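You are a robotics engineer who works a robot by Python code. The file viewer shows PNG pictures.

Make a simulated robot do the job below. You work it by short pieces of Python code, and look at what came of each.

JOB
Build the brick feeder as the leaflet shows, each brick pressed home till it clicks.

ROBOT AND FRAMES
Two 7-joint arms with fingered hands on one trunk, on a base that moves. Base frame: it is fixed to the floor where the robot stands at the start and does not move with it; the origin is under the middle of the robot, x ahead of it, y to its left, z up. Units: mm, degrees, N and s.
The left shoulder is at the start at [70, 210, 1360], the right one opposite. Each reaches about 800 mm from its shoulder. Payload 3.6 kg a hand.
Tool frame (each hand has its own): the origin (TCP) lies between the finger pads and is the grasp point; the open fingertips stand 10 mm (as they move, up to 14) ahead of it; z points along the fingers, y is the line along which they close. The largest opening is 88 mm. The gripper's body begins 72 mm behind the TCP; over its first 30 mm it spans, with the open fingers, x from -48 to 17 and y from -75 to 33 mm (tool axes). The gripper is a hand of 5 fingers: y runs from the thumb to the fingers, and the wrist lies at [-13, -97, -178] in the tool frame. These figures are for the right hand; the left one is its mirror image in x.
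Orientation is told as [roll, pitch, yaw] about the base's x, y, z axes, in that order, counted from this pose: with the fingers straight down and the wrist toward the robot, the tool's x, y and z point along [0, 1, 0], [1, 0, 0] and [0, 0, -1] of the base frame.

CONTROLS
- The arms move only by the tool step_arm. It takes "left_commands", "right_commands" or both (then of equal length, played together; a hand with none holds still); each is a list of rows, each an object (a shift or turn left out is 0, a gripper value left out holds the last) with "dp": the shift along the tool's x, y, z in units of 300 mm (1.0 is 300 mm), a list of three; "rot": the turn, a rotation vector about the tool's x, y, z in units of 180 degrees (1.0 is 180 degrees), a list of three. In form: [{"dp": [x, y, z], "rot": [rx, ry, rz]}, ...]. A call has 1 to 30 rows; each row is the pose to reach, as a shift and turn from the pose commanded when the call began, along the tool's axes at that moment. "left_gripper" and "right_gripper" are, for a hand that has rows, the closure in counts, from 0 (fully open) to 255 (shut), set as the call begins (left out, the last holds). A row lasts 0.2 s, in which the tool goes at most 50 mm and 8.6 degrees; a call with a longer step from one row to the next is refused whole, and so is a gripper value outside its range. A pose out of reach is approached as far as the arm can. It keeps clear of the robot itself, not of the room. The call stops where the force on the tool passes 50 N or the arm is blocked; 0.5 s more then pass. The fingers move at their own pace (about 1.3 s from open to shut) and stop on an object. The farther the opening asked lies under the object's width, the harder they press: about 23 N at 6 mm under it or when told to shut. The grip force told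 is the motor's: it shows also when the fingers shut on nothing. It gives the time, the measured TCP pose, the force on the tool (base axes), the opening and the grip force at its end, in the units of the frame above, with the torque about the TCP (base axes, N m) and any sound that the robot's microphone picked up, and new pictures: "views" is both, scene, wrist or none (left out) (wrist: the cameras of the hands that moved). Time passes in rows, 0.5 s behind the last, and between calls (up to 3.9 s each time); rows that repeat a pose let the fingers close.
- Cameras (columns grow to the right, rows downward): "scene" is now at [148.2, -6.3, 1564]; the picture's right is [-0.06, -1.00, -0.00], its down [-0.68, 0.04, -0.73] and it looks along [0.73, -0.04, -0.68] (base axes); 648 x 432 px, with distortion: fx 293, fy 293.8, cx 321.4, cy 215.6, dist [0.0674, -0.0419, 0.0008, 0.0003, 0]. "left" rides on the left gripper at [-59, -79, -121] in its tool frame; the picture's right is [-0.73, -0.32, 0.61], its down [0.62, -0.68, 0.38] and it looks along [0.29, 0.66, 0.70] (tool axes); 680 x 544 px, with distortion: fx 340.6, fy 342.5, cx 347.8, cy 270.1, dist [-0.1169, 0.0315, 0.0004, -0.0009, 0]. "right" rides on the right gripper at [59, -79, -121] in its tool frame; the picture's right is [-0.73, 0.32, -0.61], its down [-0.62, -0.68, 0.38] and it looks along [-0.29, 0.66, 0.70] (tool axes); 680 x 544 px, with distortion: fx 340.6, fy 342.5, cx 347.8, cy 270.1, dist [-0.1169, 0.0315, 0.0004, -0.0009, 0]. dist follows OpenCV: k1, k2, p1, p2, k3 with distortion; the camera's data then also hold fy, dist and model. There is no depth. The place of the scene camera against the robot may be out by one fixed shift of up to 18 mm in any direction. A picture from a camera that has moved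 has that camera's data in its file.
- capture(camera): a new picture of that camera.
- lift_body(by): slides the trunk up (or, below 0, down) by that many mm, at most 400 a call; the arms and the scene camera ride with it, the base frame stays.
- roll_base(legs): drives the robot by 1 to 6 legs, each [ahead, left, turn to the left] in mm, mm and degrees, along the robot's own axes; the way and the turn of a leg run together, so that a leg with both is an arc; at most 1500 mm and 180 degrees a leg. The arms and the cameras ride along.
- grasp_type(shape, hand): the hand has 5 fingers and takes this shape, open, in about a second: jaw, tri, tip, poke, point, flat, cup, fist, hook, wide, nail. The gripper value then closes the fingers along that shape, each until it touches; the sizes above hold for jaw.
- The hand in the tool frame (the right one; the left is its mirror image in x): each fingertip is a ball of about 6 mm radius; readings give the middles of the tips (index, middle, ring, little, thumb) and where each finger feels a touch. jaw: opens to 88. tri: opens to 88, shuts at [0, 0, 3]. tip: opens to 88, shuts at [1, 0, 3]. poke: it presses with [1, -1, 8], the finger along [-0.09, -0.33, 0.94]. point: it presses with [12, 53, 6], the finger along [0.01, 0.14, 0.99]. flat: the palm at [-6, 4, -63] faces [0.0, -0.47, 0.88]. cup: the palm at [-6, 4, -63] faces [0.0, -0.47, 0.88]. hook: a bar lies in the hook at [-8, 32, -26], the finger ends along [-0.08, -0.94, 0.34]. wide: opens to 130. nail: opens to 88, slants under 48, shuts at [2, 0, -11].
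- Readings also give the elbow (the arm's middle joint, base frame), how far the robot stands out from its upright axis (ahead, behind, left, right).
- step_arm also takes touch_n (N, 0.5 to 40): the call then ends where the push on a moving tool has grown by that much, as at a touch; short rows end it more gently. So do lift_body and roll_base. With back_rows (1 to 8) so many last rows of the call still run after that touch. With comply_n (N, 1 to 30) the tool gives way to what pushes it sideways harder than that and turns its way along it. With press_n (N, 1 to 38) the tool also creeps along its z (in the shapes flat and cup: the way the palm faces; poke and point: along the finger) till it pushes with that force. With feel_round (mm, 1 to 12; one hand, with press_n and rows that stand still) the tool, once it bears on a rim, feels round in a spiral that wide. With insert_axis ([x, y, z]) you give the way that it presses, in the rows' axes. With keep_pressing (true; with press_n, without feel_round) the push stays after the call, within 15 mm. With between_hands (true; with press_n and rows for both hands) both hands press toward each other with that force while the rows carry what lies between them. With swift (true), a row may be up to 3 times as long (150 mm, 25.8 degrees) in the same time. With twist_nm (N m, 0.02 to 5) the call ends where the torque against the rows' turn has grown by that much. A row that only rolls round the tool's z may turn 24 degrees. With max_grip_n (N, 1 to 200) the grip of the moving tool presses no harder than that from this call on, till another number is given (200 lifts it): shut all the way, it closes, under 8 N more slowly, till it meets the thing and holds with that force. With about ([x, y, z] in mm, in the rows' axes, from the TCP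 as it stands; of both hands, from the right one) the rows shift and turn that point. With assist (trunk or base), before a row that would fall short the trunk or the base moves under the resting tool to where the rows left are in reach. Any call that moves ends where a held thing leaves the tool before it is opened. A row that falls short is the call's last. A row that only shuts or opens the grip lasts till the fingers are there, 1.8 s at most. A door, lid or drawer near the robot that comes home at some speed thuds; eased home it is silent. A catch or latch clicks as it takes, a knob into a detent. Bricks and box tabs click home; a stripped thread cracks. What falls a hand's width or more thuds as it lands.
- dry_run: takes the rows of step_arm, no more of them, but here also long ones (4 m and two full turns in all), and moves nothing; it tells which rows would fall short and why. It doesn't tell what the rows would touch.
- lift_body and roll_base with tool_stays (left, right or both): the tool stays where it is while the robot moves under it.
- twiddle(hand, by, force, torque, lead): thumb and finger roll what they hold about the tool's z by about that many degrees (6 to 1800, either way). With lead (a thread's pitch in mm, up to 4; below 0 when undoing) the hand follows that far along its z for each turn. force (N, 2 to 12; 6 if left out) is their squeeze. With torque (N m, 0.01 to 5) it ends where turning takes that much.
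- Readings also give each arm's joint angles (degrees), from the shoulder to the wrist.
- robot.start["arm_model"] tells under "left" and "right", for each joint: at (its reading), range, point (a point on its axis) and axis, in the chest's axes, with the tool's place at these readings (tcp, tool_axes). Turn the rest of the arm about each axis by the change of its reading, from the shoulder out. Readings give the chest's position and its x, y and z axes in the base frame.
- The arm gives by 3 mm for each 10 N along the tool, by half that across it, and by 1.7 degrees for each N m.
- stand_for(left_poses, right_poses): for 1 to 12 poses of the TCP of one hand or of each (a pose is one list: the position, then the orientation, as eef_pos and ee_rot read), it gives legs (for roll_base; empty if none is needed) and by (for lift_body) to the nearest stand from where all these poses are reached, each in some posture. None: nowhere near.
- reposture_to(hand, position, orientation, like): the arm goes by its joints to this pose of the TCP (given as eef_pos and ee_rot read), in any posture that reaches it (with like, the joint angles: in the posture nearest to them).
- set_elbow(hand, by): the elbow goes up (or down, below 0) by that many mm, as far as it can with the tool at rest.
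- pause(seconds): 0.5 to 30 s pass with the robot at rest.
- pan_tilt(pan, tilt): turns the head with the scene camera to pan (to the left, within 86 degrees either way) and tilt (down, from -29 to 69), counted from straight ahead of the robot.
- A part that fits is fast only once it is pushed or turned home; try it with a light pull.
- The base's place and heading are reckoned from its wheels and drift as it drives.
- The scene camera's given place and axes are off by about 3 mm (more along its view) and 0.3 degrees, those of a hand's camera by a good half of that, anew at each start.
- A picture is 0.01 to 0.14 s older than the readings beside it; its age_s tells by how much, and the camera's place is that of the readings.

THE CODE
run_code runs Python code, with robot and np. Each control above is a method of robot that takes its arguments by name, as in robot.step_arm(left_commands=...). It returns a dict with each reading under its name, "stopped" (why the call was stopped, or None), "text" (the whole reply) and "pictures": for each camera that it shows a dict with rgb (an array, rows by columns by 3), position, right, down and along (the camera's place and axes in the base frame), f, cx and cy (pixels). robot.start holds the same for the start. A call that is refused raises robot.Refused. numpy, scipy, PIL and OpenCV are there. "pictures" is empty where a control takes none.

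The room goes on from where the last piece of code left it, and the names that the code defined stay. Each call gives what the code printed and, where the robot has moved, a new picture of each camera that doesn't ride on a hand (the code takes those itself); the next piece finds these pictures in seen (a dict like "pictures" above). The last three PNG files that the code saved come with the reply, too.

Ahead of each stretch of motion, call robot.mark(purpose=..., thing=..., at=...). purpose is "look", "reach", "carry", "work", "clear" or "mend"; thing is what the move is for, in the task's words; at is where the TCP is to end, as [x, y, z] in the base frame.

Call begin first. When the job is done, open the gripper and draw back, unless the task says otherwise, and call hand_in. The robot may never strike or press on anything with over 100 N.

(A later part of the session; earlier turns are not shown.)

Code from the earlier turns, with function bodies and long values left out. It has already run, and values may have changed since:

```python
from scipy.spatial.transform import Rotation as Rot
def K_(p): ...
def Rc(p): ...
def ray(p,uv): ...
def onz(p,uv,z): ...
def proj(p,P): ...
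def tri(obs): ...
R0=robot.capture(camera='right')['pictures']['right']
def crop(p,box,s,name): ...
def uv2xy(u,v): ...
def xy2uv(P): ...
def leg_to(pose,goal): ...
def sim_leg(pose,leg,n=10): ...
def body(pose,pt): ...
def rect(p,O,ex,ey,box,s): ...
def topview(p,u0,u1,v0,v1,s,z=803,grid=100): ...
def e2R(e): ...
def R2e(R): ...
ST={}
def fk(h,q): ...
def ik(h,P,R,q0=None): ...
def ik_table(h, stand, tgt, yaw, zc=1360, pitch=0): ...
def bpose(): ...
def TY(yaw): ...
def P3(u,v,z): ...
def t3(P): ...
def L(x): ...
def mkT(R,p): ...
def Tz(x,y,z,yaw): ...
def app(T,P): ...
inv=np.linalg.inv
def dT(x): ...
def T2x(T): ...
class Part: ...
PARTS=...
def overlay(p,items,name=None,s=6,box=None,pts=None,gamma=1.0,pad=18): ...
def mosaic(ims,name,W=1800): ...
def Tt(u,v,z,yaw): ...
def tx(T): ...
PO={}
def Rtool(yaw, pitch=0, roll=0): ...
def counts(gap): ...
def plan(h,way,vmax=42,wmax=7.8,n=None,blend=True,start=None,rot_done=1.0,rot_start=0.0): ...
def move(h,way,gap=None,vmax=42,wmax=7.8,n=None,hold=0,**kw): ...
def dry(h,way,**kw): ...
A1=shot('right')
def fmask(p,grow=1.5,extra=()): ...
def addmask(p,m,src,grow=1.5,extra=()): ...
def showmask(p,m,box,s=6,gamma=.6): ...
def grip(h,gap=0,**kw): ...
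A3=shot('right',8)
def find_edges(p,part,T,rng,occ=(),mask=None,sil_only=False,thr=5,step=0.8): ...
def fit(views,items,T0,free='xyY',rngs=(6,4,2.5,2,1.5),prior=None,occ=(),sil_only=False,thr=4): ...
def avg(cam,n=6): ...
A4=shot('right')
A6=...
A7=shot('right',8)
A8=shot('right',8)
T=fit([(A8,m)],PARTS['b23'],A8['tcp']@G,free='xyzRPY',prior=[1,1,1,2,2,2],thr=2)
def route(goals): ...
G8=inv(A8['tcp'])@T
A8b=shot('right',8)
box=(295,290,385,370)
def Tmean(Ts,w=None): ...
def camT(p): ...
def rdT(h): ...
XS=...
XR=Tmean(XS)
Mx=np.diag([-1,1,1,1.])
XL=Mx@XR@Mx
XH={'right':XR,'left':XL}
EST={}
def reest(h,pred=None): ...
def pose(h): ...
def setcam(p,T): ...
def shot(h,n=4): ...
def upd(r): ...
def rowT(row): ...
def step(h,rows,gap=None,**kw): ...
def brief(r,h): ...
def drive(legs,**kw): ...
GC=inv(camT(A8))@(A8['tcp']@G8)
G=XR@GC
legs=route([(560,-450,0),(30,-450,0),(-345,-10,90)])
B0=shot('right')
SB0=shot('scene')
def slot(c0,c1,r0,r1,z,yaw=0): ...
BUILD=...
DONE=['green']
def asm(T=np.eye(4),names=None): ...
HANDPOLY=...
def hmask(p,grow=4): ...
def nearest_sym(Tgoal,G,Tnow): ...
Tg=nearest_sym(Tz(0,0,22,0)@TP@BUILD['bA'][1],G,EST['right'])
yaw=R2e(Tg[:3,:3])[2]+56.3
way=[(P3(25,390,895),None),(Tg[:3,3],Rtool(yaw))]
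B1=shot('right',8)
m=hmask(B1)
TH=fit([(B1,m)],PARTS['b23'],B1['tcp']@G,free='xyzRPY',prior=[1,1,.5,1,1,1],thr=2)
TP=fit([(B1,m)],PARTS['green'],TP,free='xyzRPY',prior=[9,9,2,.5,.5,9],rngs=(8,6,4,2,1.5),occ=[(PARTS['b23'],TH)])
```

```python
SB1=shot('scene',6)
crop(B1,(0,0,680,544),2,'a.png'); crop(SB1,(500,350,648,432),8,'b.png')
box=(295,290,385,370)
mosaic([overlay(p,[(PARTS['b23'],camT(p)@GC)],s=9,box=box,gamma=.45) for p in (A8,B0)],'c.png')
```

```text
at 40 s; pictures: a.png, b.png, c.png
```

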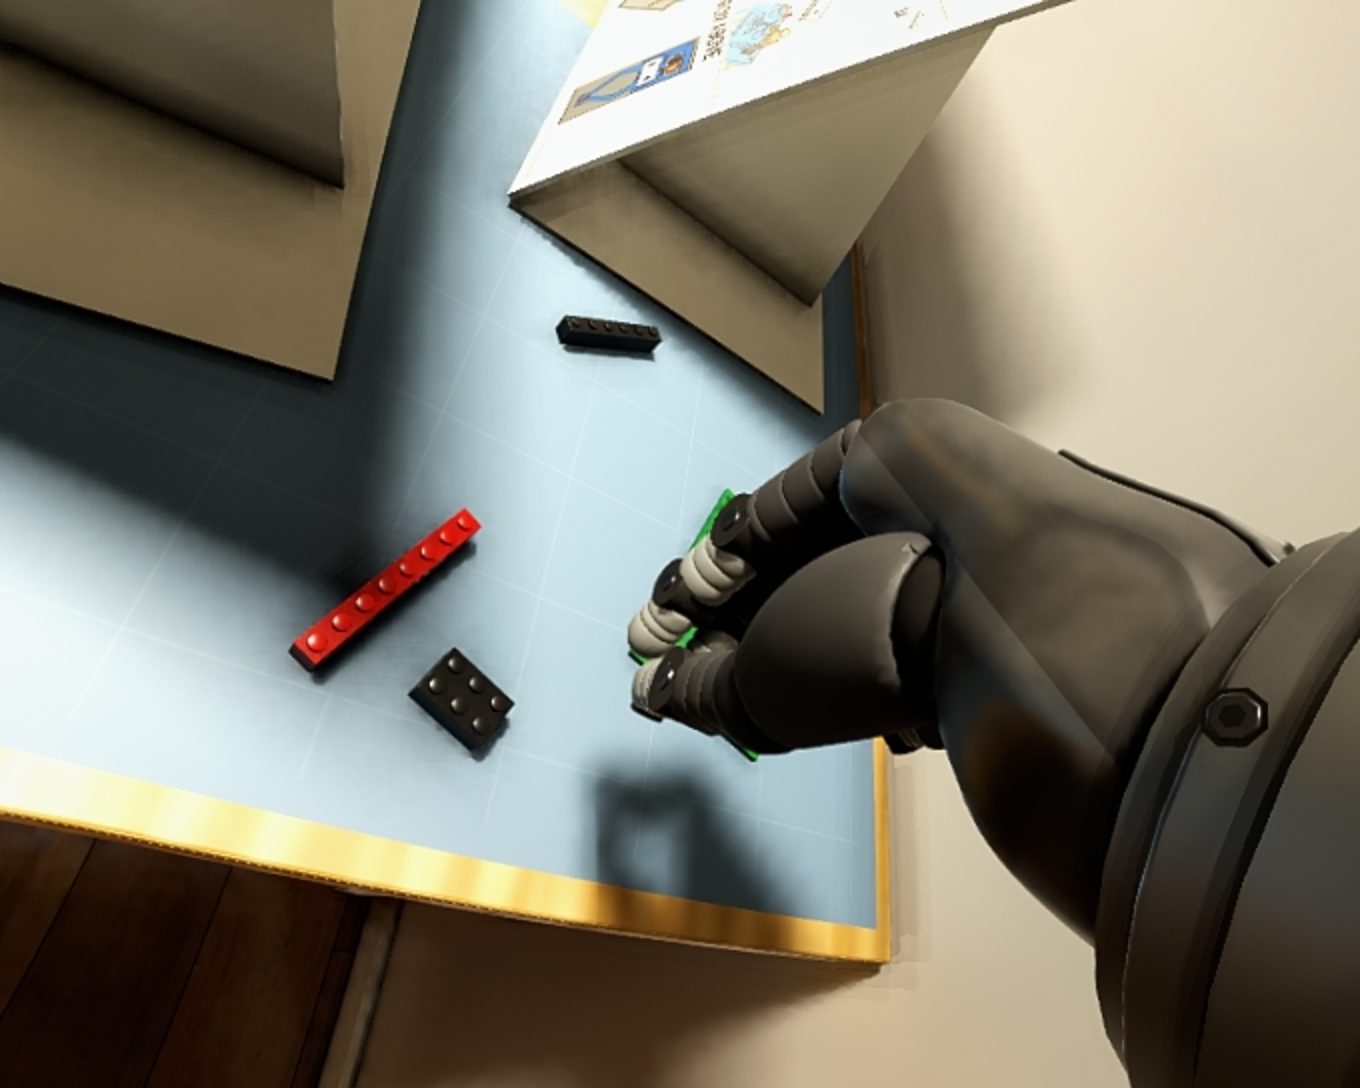

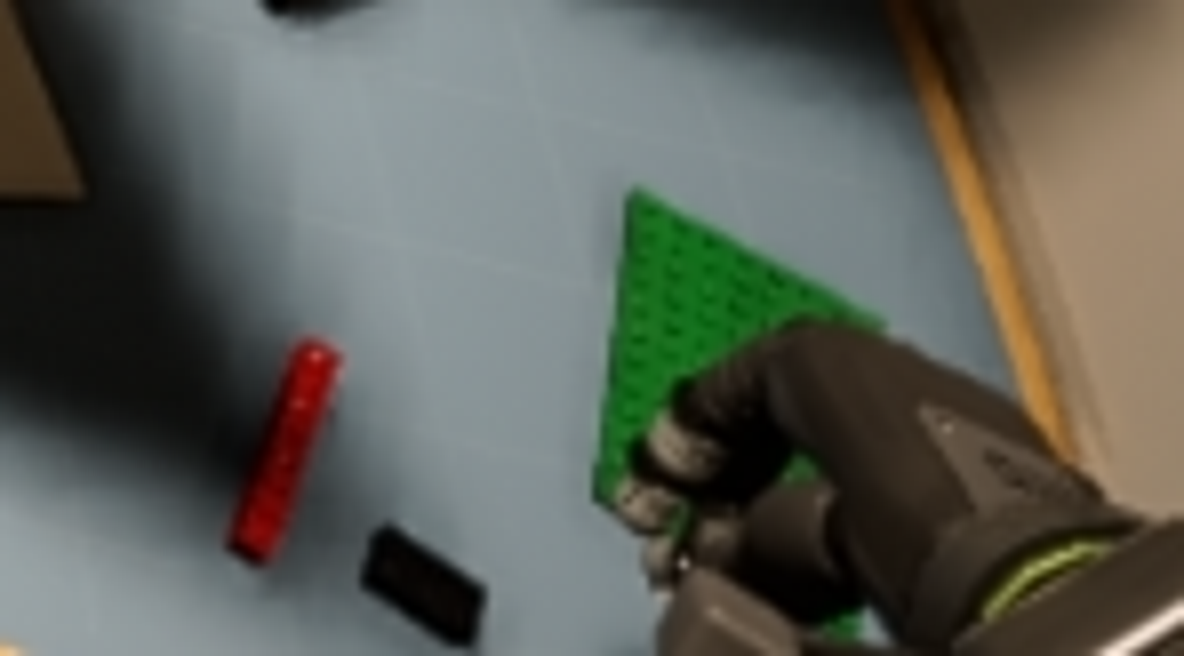

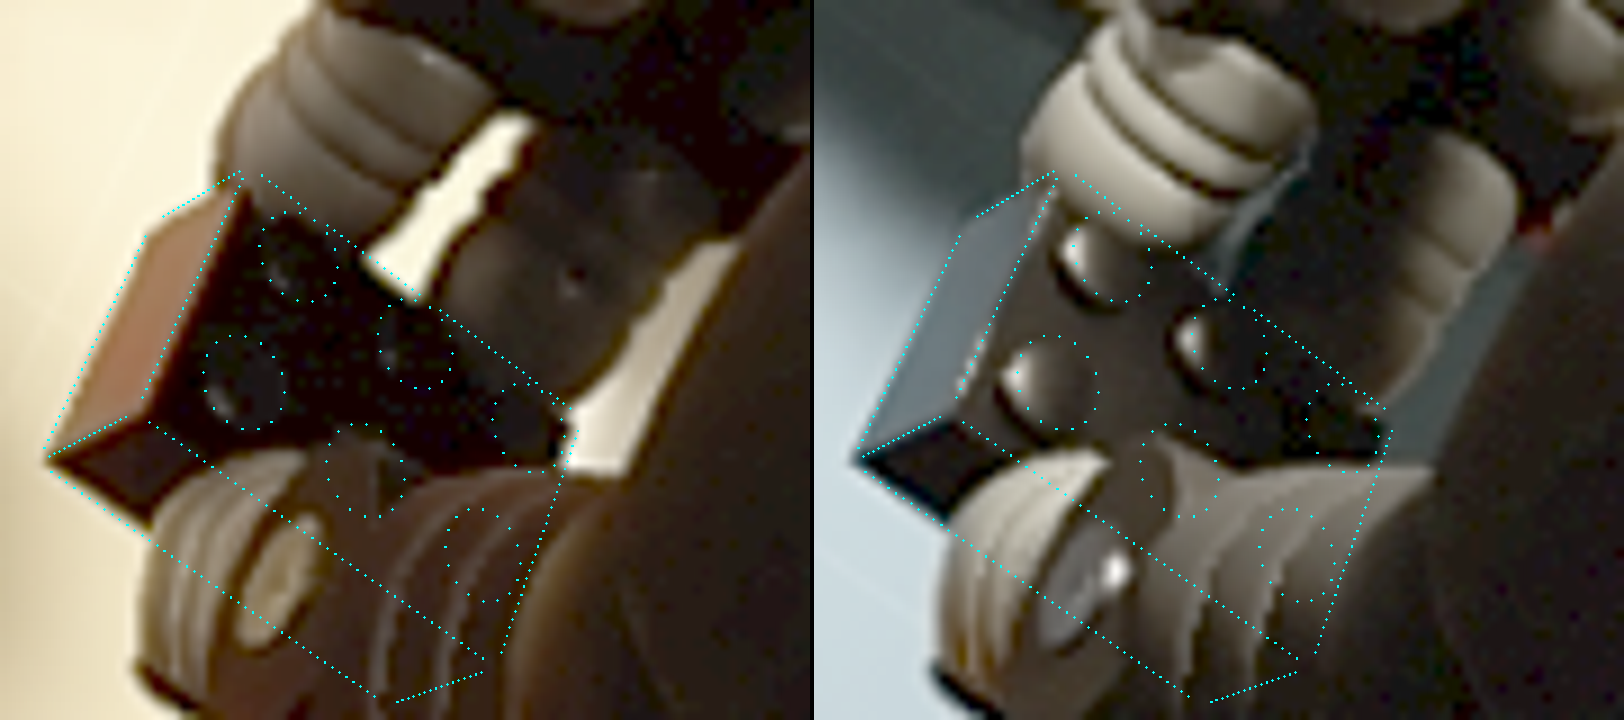

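```python
ZT=800.5
ims=[]
for n,k,px,px2,h in [('bA','b23',(227,338),(243,355),9.6),('r18b','r18',(155,325),(232,261),9.6),('k16','b16',(286,163),(324,166),9.6)]:
    a,b=xy2uv(onz(B1,px,ZT+h)),xy2uv(onz(B1,px2,ZT+h)); c=(a+b)/2; d=b-a
    if n=='bA': c=xy2uv(onz(B1,(234,346),ZT+h))
    T=fit([B1],PARTS[k],Tt(*c,ZT,np.degrees(np.arctan2(d[0],d[1]))),free='xyY'); PO[n]=T
    print(n,tx(T),fit.med,fit.n,fit.b); ims.append(overlay(B1,[(PARTS[k],T)],s=7,pad=10,gamma=.6))
mosaic(ims,'a.png')
x=tx(PO['bA']); yaw=(x[5]+90)%180; print(yaw)
```

```text
bA [ 52.9 404.2 800.5   0.    0.  -25.2] 0.07 139 [0.34]
r18b [ 78.5 375.9 800.5   0.    0.   62.1] 0.48 200 [-0.05]
k16 [217.5 421.6 800.5   0.    0.   31.6] 0.18 208 [0.29]
64.7506782041898
at 40 s; pictures: a.png
```

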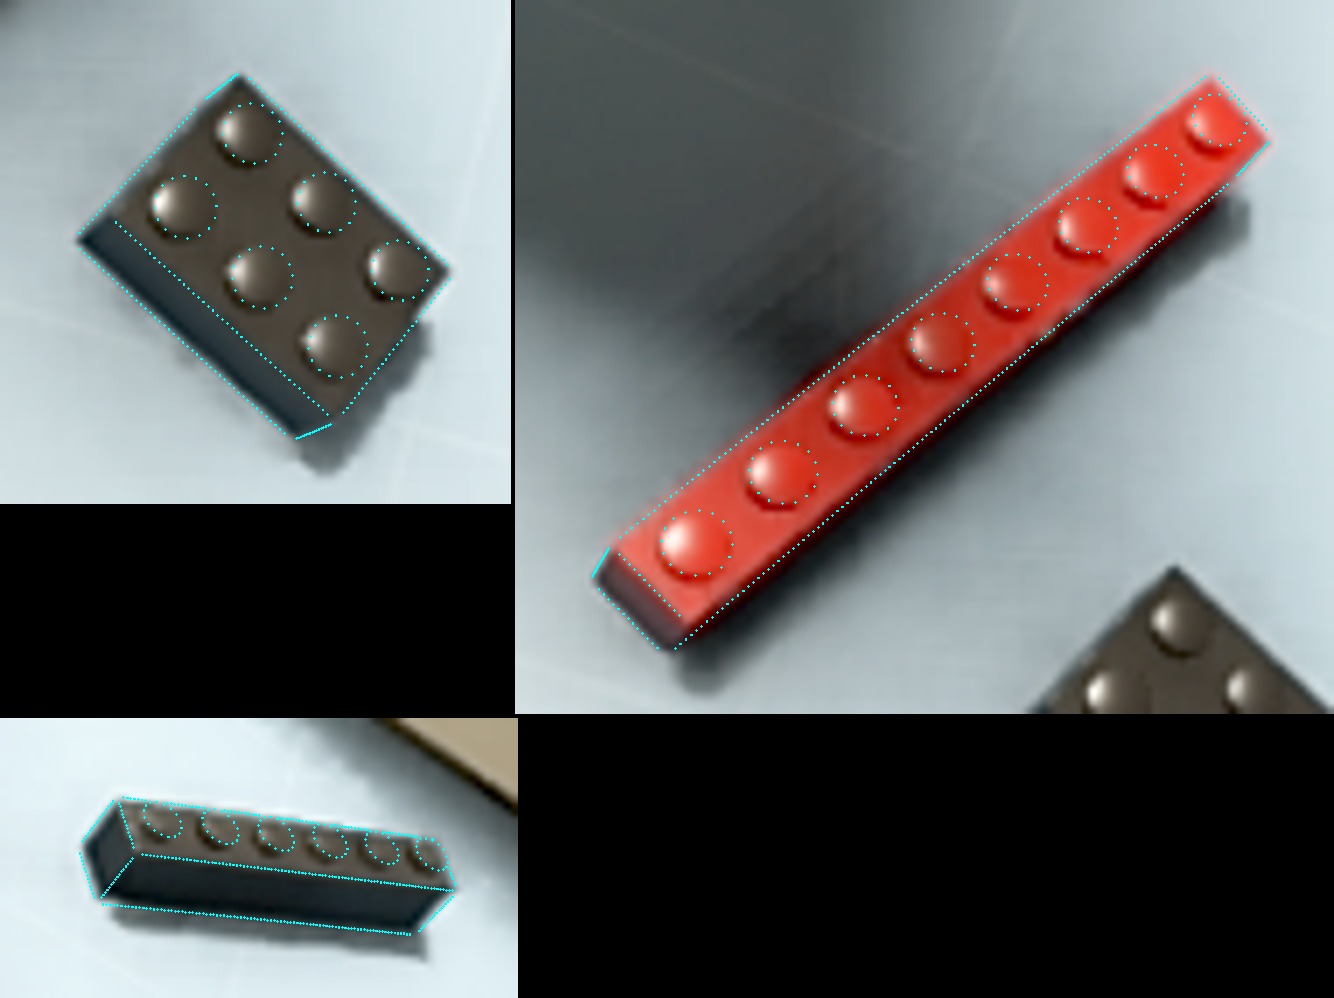

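```python
def fit_table(h,n,k,p=None,free='xyY',occ=(),thr=2,rngs=(6,4,2.5,2,1.5),show=True):
    p=p or shot(h); T=fit([(p,hmask(p))],PARTS[k],PO[n],free=free,thr=thr,occ=occ,rngs=rngs)
    ok=fit.med<0.45 and fit.n>40 and np.linalg.norm(fit.x[:2])<5
    print(n,tx(T),fit.med,fit.n,fit.b,'in tool',T2x(inv(p['tcp'])@T),'OK' if ok else 'BAD')
    if show: IMS.append(overlay(p,[(PARTS[k],T)],s=5,pad=35,gamma=.55))
    if ok: PO[n]=T
    return ok,p,T
IMS=[]
x=tx(PO['bA'])
robot.mark(purpose="mend",thing="black 2x3 brick",at=L(P3(x[0],x[1],810)))
r=move('right',[(P3(x[0],x[1],850),Rtool(yaw)),(P3(x[0],x[1],828),Rtool(yaw))],gap=30,vmax=16)
ok,B2,T=fit_table('right','bA','b23')
if ok:
    x=tx(T); yaw=(x[5]+90)%180
    r=move('right',[(P3(x[0],x[1],810.0),Rtool(yaw))],vmax=8)
    ok,B3,T=fit_table('right','bA','b23')
    print(ST.get('right_touch'),ST['right_fingertips'])
    if ok and abs(ST['right_wrist_force'][2])<2:
        r=grip('right',0,max_grip_n=11); print(ST['right_fingertips'],ST.get('right_touch'))
        ok,B4,T=fit_table('right','bA','b23')
mosaic(IMS,'a.png')
```

```text
right t 42.4 uvz [ 53.2 403.7 827.8] rpy [-0.1 -0.1 64.8] F [-0.2, -0.1, -0.2] gap 30.3 grip 0.1 stop None []
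bA [ 53.2 404.9 800.5   0.    0.  -25.5] 0.1 125 [0.46] in tool [  -1.     0.5   27.3  179.9   -0.1 -179.7] OK
right t 43.7 uvz [ 53.7 404.3 810.2] rpy [-0.1 -0.  64.7] F [0.4, 0.0, 0.5] gap 30.3 grip 0.1 stop None []
bA [ 52.7 404.7 800.5   0.    0.  -25.8] 0.1 130 [0.55] in tool [  -0.8   -0.8    9.7  180.    -0.1 -179.5] OK
[[10.1, 21.8, 10.1], None, None, None, None] [[8.0, 20.6, 2.6], [-6.7, 20.9, 2.7], [-20.8, -5.7, -45.2], [-30.6, -7.6, -52.8], [-0.3, -22.0, 1.5]]
right t 45.8 uvz [ 53.9 403.6 810.4] rpy [-0.2 -0.1 65. ] F [-0.07, -0.08, 1.82] gap 11.5 grip 10.7 stop None []
[[6.8, 10.4, 3.2], [-7.2, 11.1, 2.6], [-21.3, -6.5, -51.1], [-30.3, -7.4, -55.6], [0.3, -13.2, 1.8]] [[6.9, 6.5, 4.5], [-7.9, 6.4, 3.7], None, None, [0.0, -10.0, 2.8]]
bA [ 52.7 404.4 800.5   0.    0.  -24. ] 0.2 45 [0.45] in tool [ -1.2  -0.8   9.9 179.9  -0.2 179. ] OK
at 46 s; pictures: scene, a.png
```

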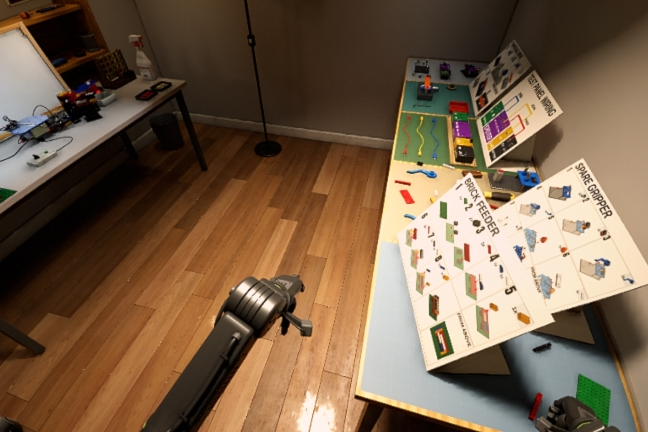

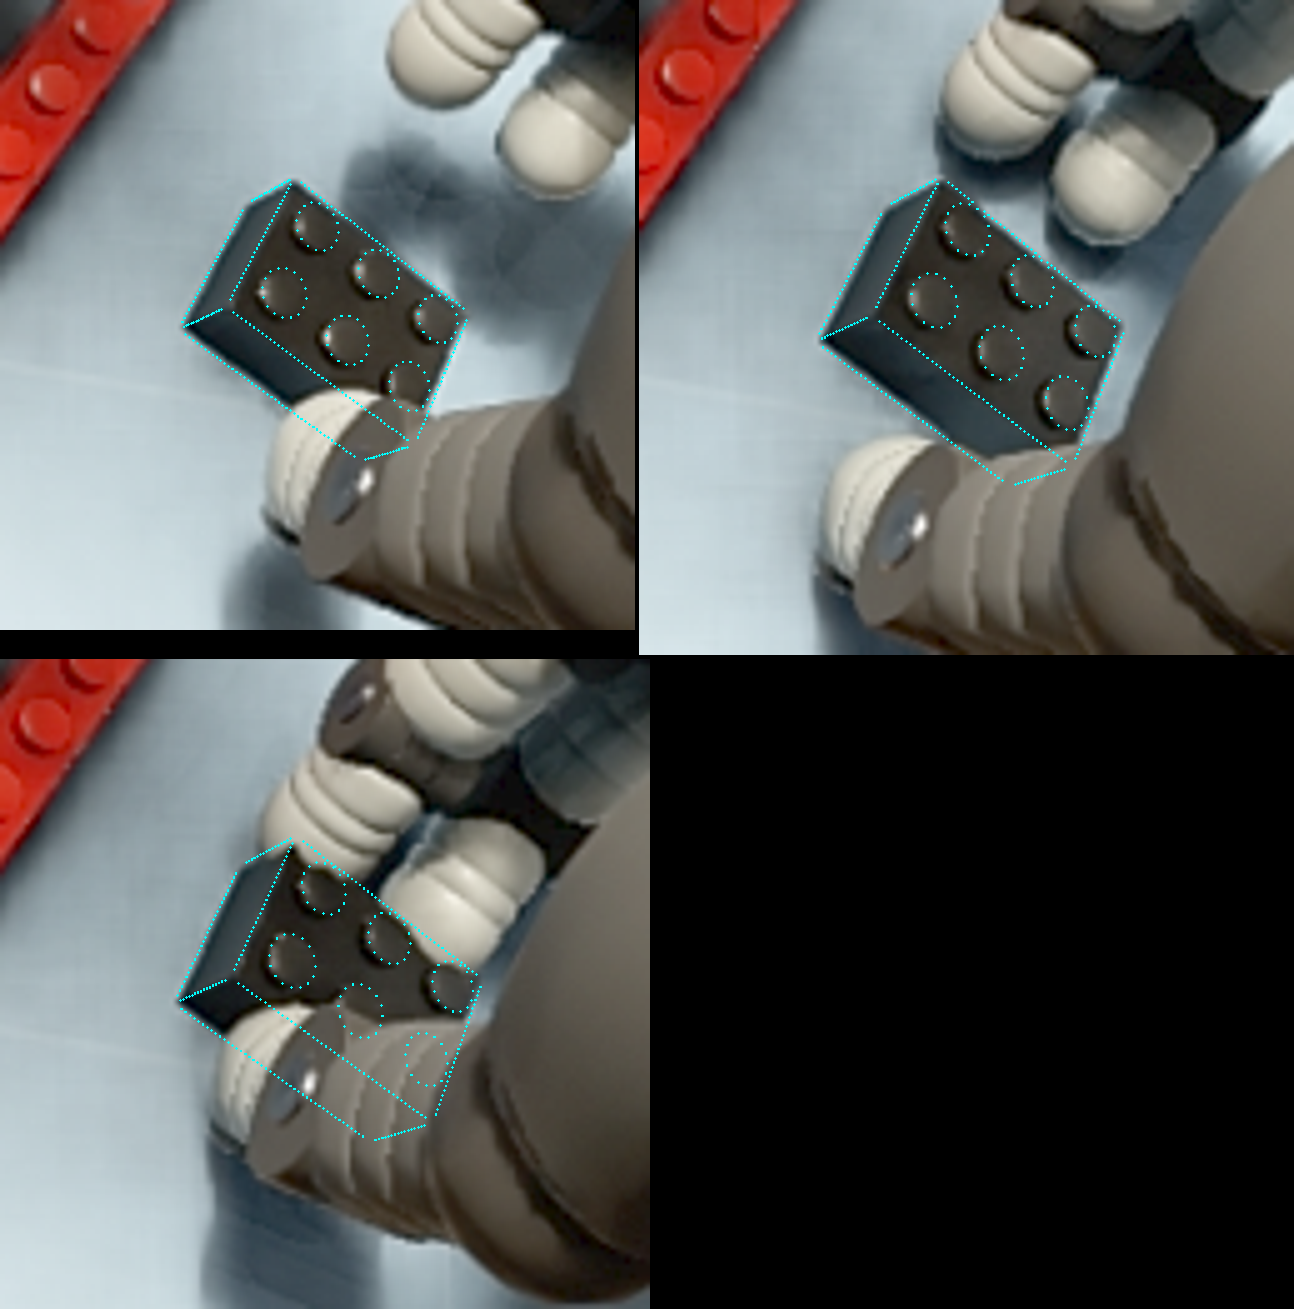

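```python
ZT=800.3
G=inv(B4['tcp'])@T
TP=Tt(117.8,501.5,ZT,68.6)
Tg=nearest_sym(Tz(0,0,12,0)@TP@BUILD['bA'][1],G,EST['right'])
p,R=pose('right')
robot.mark(purpose="carry",thing="black 2x3 brick",at=L(Tg[:3,3]))
r=move('right',[(p+[0,0,28],None),(Tg[:3,3]+[0,0,14],Tg[:3,:3]),(Tg[:3,3],Tg[:3,:3])],vmax=25); print(ST['right_fingertips'],ST.get('right_touch'))
def measure(h,name,G,TP,p=None,show='a.png',thr=2,gamma=.6,zprior=.4,pfree='xyzRPY',s=5,pprior=(9,9,1,.3,.3,9),gprior=None,rngs=(6,4,2.5,2,1.5)):
    p=p or shot(h,6); m=hmask(p); part=PARTS[BUILD[name][0]]
    TH=fit([(p,m)],part,p['tcp']@G,free='xyzRPY',prior=gprior or [1.5,1.5,zprior,1,1,2],thr=thr,rngs=(4,2.5,2,1.5)); print('held',T2x(inv(p['tcp'])@TH),fit.med,fit.n,fit.b,'moved',fit.x,'sd',fit.sd)
    TP=fit([(p,m)],asm(),TP,free=pfree,prior=pprior,rngs=rngs,occ=[(part,TH)],thr=3); print('plate',tx(TP),fit.med,fit.n,fit.b,'moved',fit.x,'sd',fit.sd)
    print('error in build frame',err(TP,name,TH))
    if show: overlay(p,[(part,TH)]+asm(TP),show,s=s,gamma=gamma)
    return p,inv(p['tcp'])@TH,TP
def err(TP,name,TH):
    Tg=TP@BUILD[name][1]
    if (Tg[:3,0]@TH[:3,0])<0: Tg=Tg@Tz(0,0,0,180)
    return np.r_[TP[:3,:3].T@(TH[:3,3]-Tg[:3,3]),np.degrees(TP[:3,:3].T@Rot.from_matrix(TH[:3,:3]@Tg[:3,:3].T).as_rotvec())].round(2).tolist()
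B5,G5,TP5=measure('right','bA',G,TP)
```

```text
right t 47.9 uvz [ 94.9 496.1 824.7] rpy [-0.1  0.1 67.4] F [0.0, -0.3, -0.3] gap 10.9 grip 11.2 stop None []
[[6.8, 10.4, 3.2], [-8.7, 10.3, 2.7], [-21.2, -3.7, -54.6], [-30.9, -4.9, -59.3], [0.3, -13.2, 1.8]] [[6.9, 5.8, 2.7], [-7.9, 6.6, 3.0], None, None, [-0.5, -9.6, 2.8]]
held [ -1.2  -0.9   9.9 179.8  -0.4 178.2] 0.15 42 [0.48] moved [ 0.1 -0.1  0.  -0.1  0.2  0.8] sd [0.1 0.3 0.2 0.6 0.5 0.7]
plate [120.6 504.3 800.    0.   -0.   68.7] 0.15 421 [0.2] moved [ 3.6 -1.6 -0.3  0.  -0.   0.1] sd [0.1 0.1 0.2 0.1 0.1 0.1]
error in build frame [-3.88, 1.07, 11.53, 0.27, 0.36, 0.56]
at 48 s; pictures: scene, a.png
```

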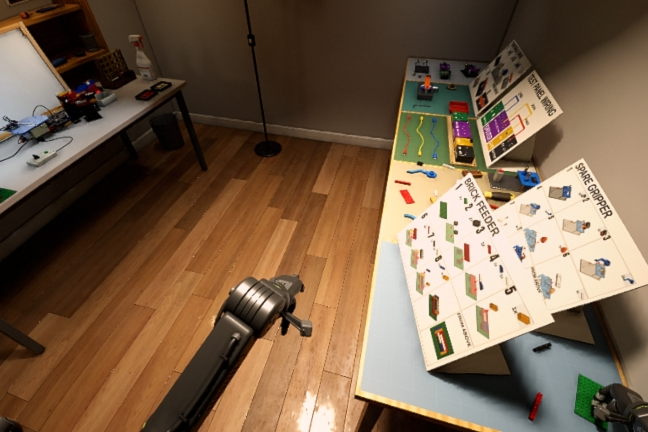

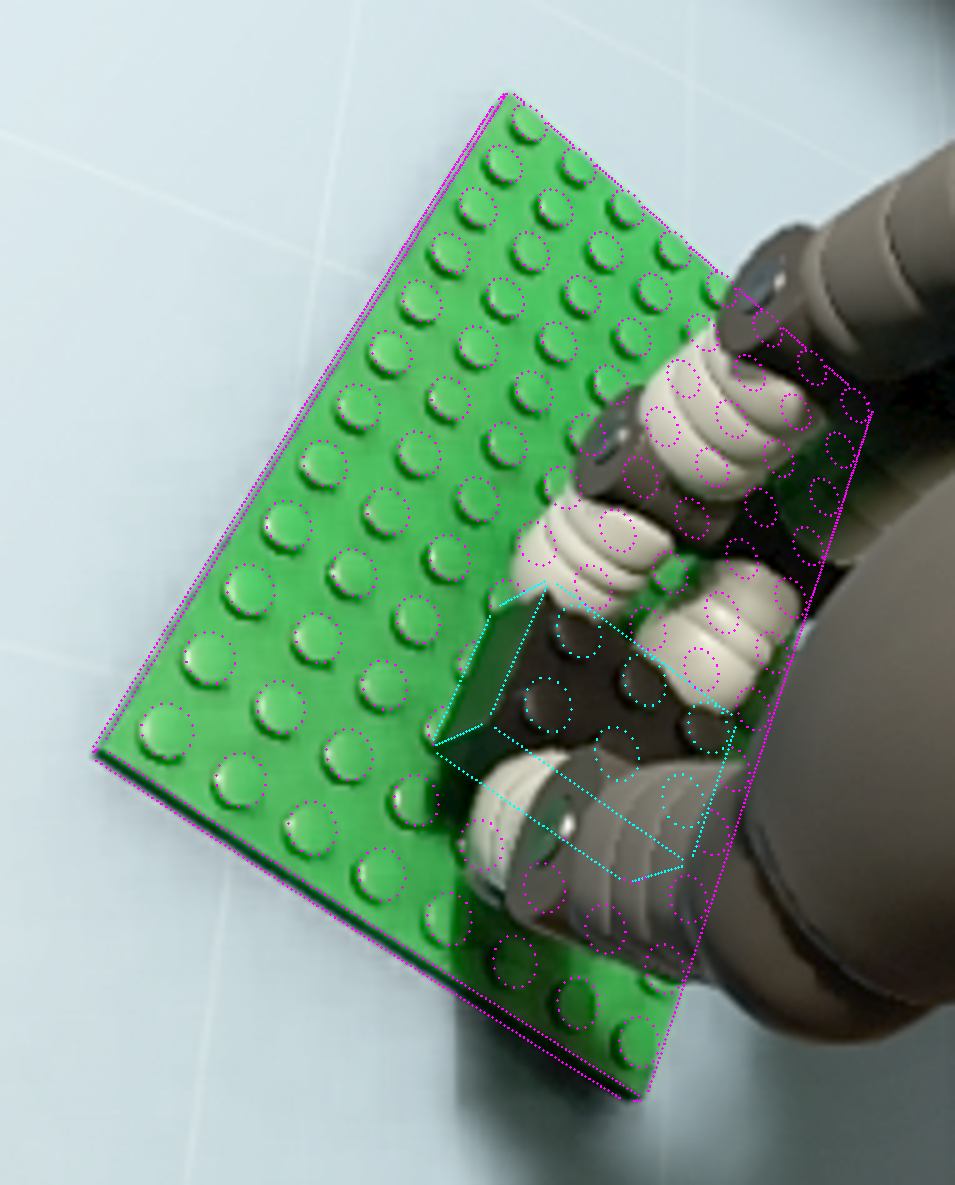

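```python
def goal(h,name,G,TP,dz,off=(0,0)):
    return nearest_sym(TP@Tz(off[0],off[1],dz,0)@BUILD[name][1],G,EST[h])
G=Tmean([G,G5]); TP=TP5
Tg=goal('right','bA',G,TP,3.2)
r=move('right',[(Tg[:3,3],Tg[:3,:3])],vmax=5)
B6,G6,TP6=measure('right','bA',G,TP)
```

```text
right t 49.0 uvz [ 98.  498.4 816.4] rpy [-0.2 -0.3 67.3] F [-0.5, 0.0, -0.4] gap 10.9 grip 11.3 stop None []
held [ -1.2  -0.9   9.9 179.7  -0.6 178. ] 0.12 42 [0.47] moved [ 0.   0.   0.  -0.1  0.3  0.5] sd [0.1 0.3 0.2 0.6 0.5 0.7]
plate [120.9 505.  799.6  -0.    0.1  68.5] 0.13 416 [0.21] moved [ 0.6 -0.5 -0.5 -0.   0.2 -0.1] sd [0.1 0.1 0.2 0.1 0.1 0.1]
error in build frame [-0.62, 0.57, 3.64, 0.4, -0.13, 0.68]
at 49 s; pictures: scene, a.png
```

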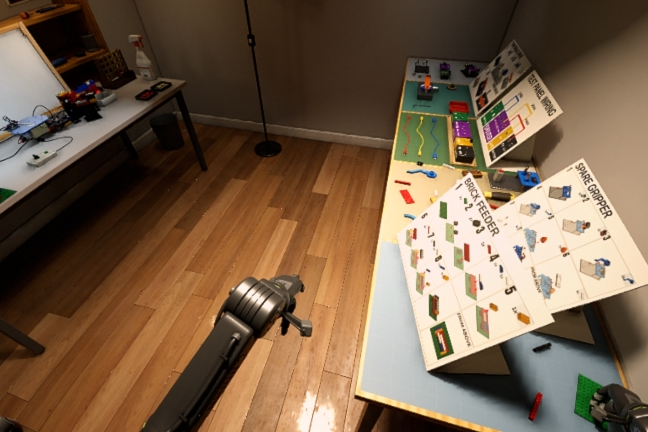

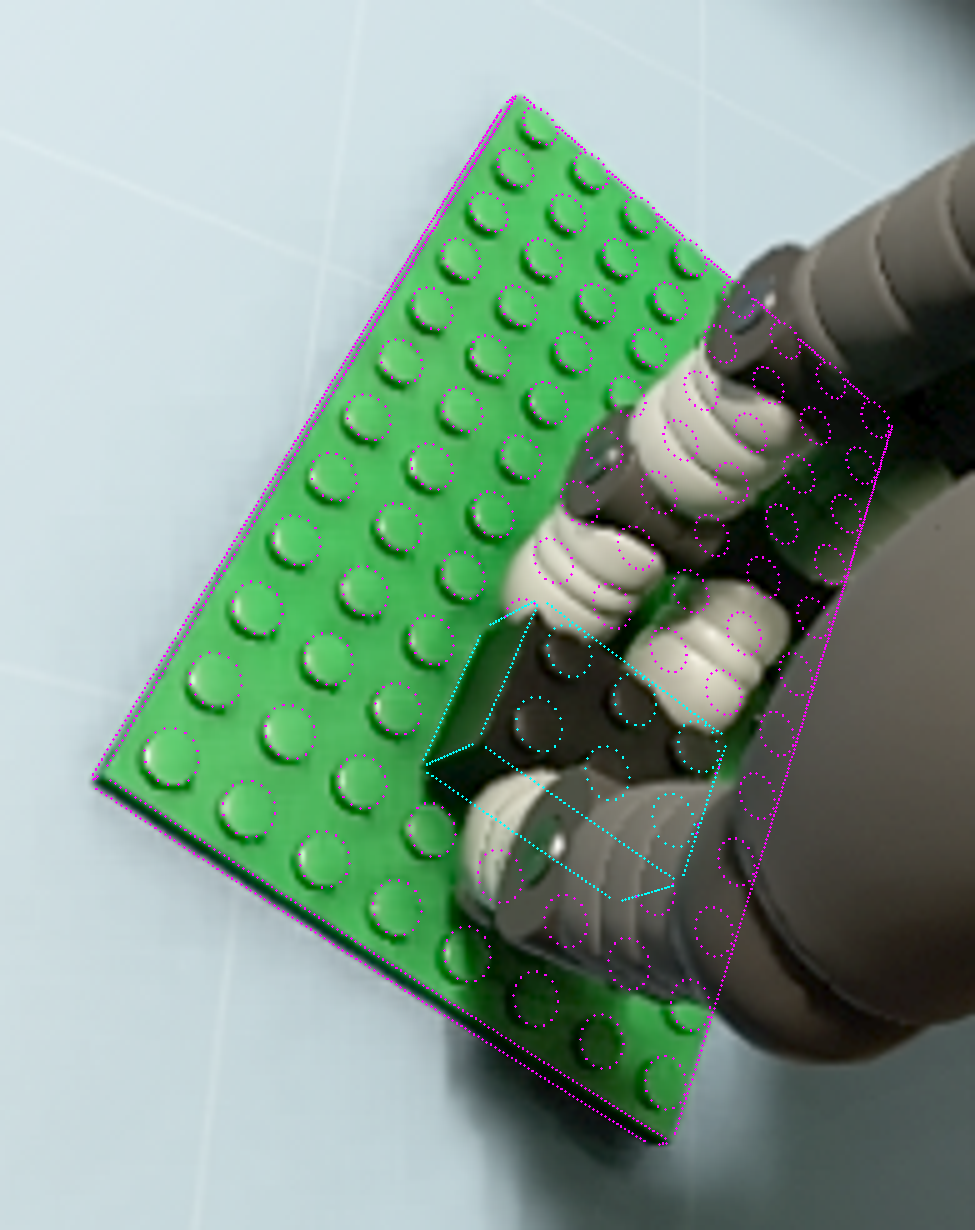

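```python
G=Tmean([G,G6]); TP=TP6
Tg=goal('right','bA',G,TP,1.2)
robot.mark(purpose="work",thing="black 2x3 brick",at=L(goal('right','bA',G,TP,0)[:3,3]))
T1=goal('right','bA',G,TP,2.6)
r=move('right',[(T1[:3,3],T1[:3,:3]),(Tg[:3,3],Tg[:3,:3])],n=3,hold=1); print(ST.get('right_touch'))
B7,G7,TP7=measure('right','bA',G,TP)
```

```text
right t 49.9 uvz [ 98.2 500.  815.2] rpy [-0.4  0.  66.8] F [0.0, 0.7, 3.1] gap 9.9 grip 11.0 stop None []
[[7.2, 7.2, 3.7], [-7.8, 8.0, 3.1], None, None, [0.1, -9.6, 3.5]]
held [ -1.2  -2.4  10.  179.8  -0.7 177.9] 0.23 38 [0.46] moved [-0.1 -1.5 -0.   0.1  0.2  0.4] sd [0.1 0.3 0.2 0.6 0.5 0.7]
plate [120.  505.9 799.4   0.    0.1  68.5] 0.14 418 [0.22] moved [-0.5 -1.1 -0.2  0.1 -0.   0. ] sd [0.1 0.1 0.2 0.1 0.1 0.1]
error in build frame [-0.82, 0.37, 2.55, 0.27, 0.08, 0.31]
at 50 s; pictures: scene, a.png
```

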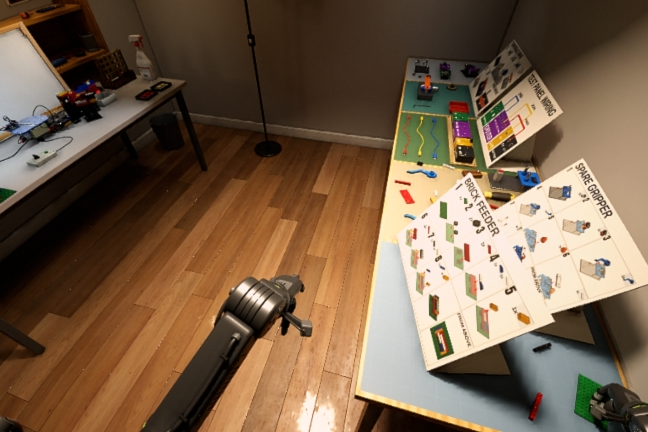

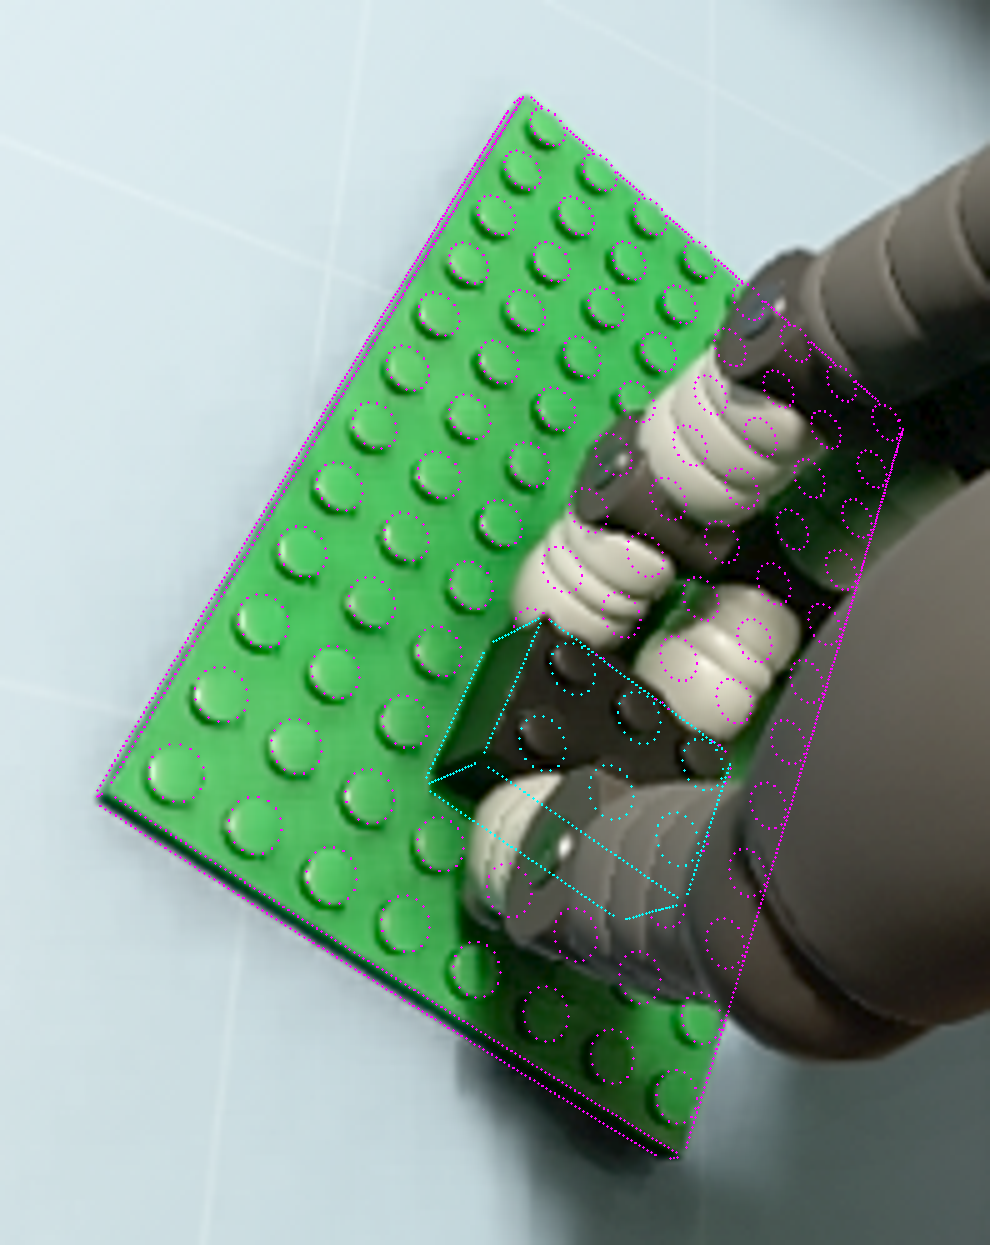

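```python
STILL=dict(dp=[0,0,0],rot=[0,0,0])
r=step('right',[STILL]*5,press_n=13); print(ST['right_fingertips'],ST.get('right_touch'))
B8,G8,TP8=measure('right','bA',G7,TP7,zprior=1.0)
```

```text
right t 51.3 uvz [ 98.4 499.9 815. ] rpy [-0.4  0.  66.7] F [-0.28, -0.8, 10.56] gap 9.5 grip 10.6 stop None []
[[6.6, 9.3, 3.0], [-8.7, 10.3, 2.7], [-21.2, -3.7, -54.6], [-30.9, -4.9, -59.3], [0.9, -13.1, 2.4]] [[6.1, 7.7, 6.4], [-7.6, 7.1, 2.8], None, None, [-0.2, -12.0, 4.9]]
held [ -1.2  -2.5  10.  179.8  -0.8 177.8] 0.11 35 [0.49] moved [ 0.  -0.1  0.  -0.   0.2  0.1] sd [0.2 0.4 0.6 0.6 0.5 0.7]
plate [120.  505.9 799.4   0.1   0.1  68.5] 0.14 415 [0.22] moved [ 0.  0. -0.  0.  0. -0.] sd [0.1 0.1 0.2 0.1 0.1 0.1]
error in build frame [-0.86, 0.42, 2.45, 0.39, 0.08, 0.37]
at 51 s; pictures: scene, a.png
```

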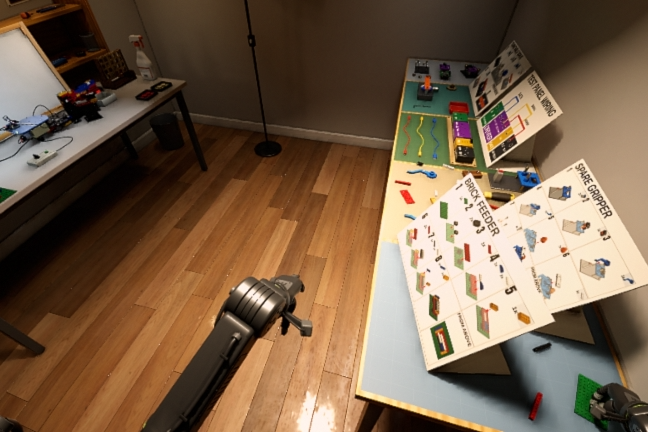

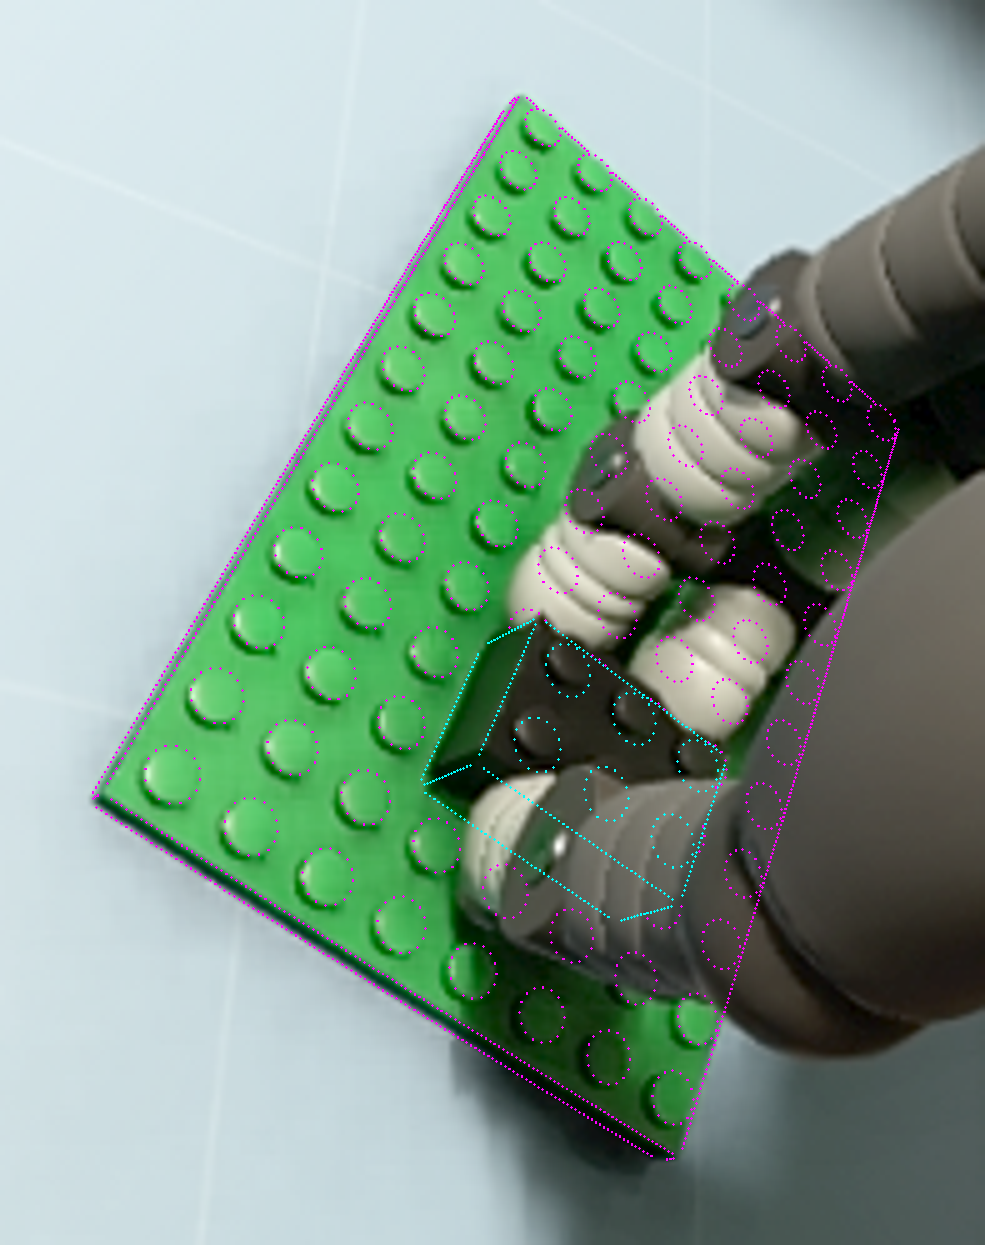

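```python
print(r['text'])
```

```text
time: 51.3
left_eef_pos: [304.1, 536.6, 964.3]
left_ee_rot: [0.0, 0.1, 32.4]
left_wrist_force: [0.2, 0.5, 0.2]
left_mean force: [0.11, -0.18, -0.2]
left_moment: [0.01, -0.03, -0.01]
left_finger_gap: 87.7
left_grasp_force: 0.1
left_shape: jaw
left_fingertips: [[-4.9, 48.7, 2.4], [9.1, 50.3, 2.9], [23.2, 50.2, 0.2], [35.5, 47.9, -15.4], [0.1, -49.2, 0.5]]
left_joint angles: [-6.5, 12.6, -14.4, 122.1, -1.0, -77.3, 19.3]
left_elbow: [-58.0, 431.5, 1059.2]
right_eef_pos: [682.2, -10.0, 814.9]
right_ee_rot: [-0.3, 0.1, 10.4]
right_wrist_force: [0.6, -1.5, 11.8]
right_mean force: [-0.28, -0.8, 10.56]
right_moment: [0.02, 0.07, -0.02]
right_finger_gap: 9.5
right_grasp_force: 10.6
right_shape: tri
right_fingertips: [[6.6, 9.3, 3.0], [-8.7, 10.3, 2.7], [-21.2, -3.7, -54.6], [-30.9, -4.9, -59.3], [0.9, -13.1, 2.4]]
right_touch: [[6.1, 7.7, 6.4], [-7.6, 7.1, 2.8], -, -, [-0.2, -12.0, 4.9]]
right_joint angles: [6.6, 50.2, -29.5, 64.8, 30.0, -25.8, 40.5]
right_elbow: [366.9, -135.2, 1155.8]
right joints allow a turn about the tool's z of: [100.0, -10.0]
trunk travel left (down, up): [-896.0, 44.0]
robot x, y, heading: [35.2, 168.3, 32.2]
stands out: [493.0, 267.0, 332.0, 554.0]
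chest position: [32.2, 168.2, 1360.7]
chest axes: [[0.8442, 0.5361, -0.0002], [-0.5361, 0.8442, -0.0002], [0.0, 0.0002, 1.0]]
head pan, tilt: [14.9, 45.0]
at 51 s; pictures: none, as the robot has not moved
```

```python
def up(d): return dict(dp=[0,0,-d/300],rot=[0,0,0])
robot.mark(purpose="clear",thing="black 2x3 brick",at=L(pose('right')[0]+[0,0,24]))
r=step('right',[up(3.2)])
r=step('right',[STILL,STILL,up(3),up(10),up(19),up(24)],gap=26)
B9=shot('right',6); m=hmask(B9)
def seated(p,name,TP,free='xyzRPY',prior=(2,2,1.5,2,2,3),show='a.png',thr=2,gamma=.6,dz=1.0,s=5,others=None):
    m=hmask(p); part=PARTS[BUILD[name][0]]; TH=TP@Tz(0,0,dz,0)@BUILD[name][1]
    TP=fit([(p,m)],asm(names=others),TP,free='xyzRPY',prior=(9,9,1,.3,.3,9),occ=[(part,TH)],thr=3); print('plate',tx(TP),fit.med,fit.n,'moved',fit.x)
    TH=TP@Tz(0,0,dz,0)@BUILD[name][1]
    TH=fit([(p,m)],part,TH,free=free,prior=prior,thr=thr,rngs=(4,2.5,2,1.5),occ=asm(TP,others)); print(name,fit.med,fit.n,fit.b,'sd',fit.sd,'error',err(TP,name,TH))
    if show: overlay(p,[(part,TH)]+asm(TP,others),show,s=s,gamma=gamma)
    return TP,TH
TP,TH=seated(B9,'bA',TP8,dz=1.8)
TP,TH=seated(B9,'bA',TP,dz=1.8,free='xyY')
```

```text
right t 51.9 uvz [ 98.5 500.  815.1] rpy [-0.4  0.  66.8] F [-1.3, -1.3, 5.1] gap 10.0 grip 11.2 stop None []
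right t 55.0 uvz [ 97.8 499.4 838.5] rpy [-0.4  0.  66.7] F [-0.1, 0.6, 0.0] gap 26.6 grip 0.1 stop None []
plate [121.  505.7 799.8   0.2   0.1  68.5] 0.06 336 moved [ 0.8  0.6  0.4  0.1 -0.  -0.1]
bA 0.14 113 [0.36] sd [0.3 0.4 0.6 0.8 0.6 0.5] error [1.29, 0.75, 2.05, 1.1, 1.62, -0.7]
plate [121.  505.6 799.8   0.3   0.2  68.5] 0.06 336 moved [-0.   0.   0.1  0.1  0.   0. ]
bA 0.19 112 [0.36] sd [0.1 0.1 0.5] error [1.56, 0.62, 1.8, -0.0, 0.0, -0.96]
at 55 s; pictures: scene, a.png
```

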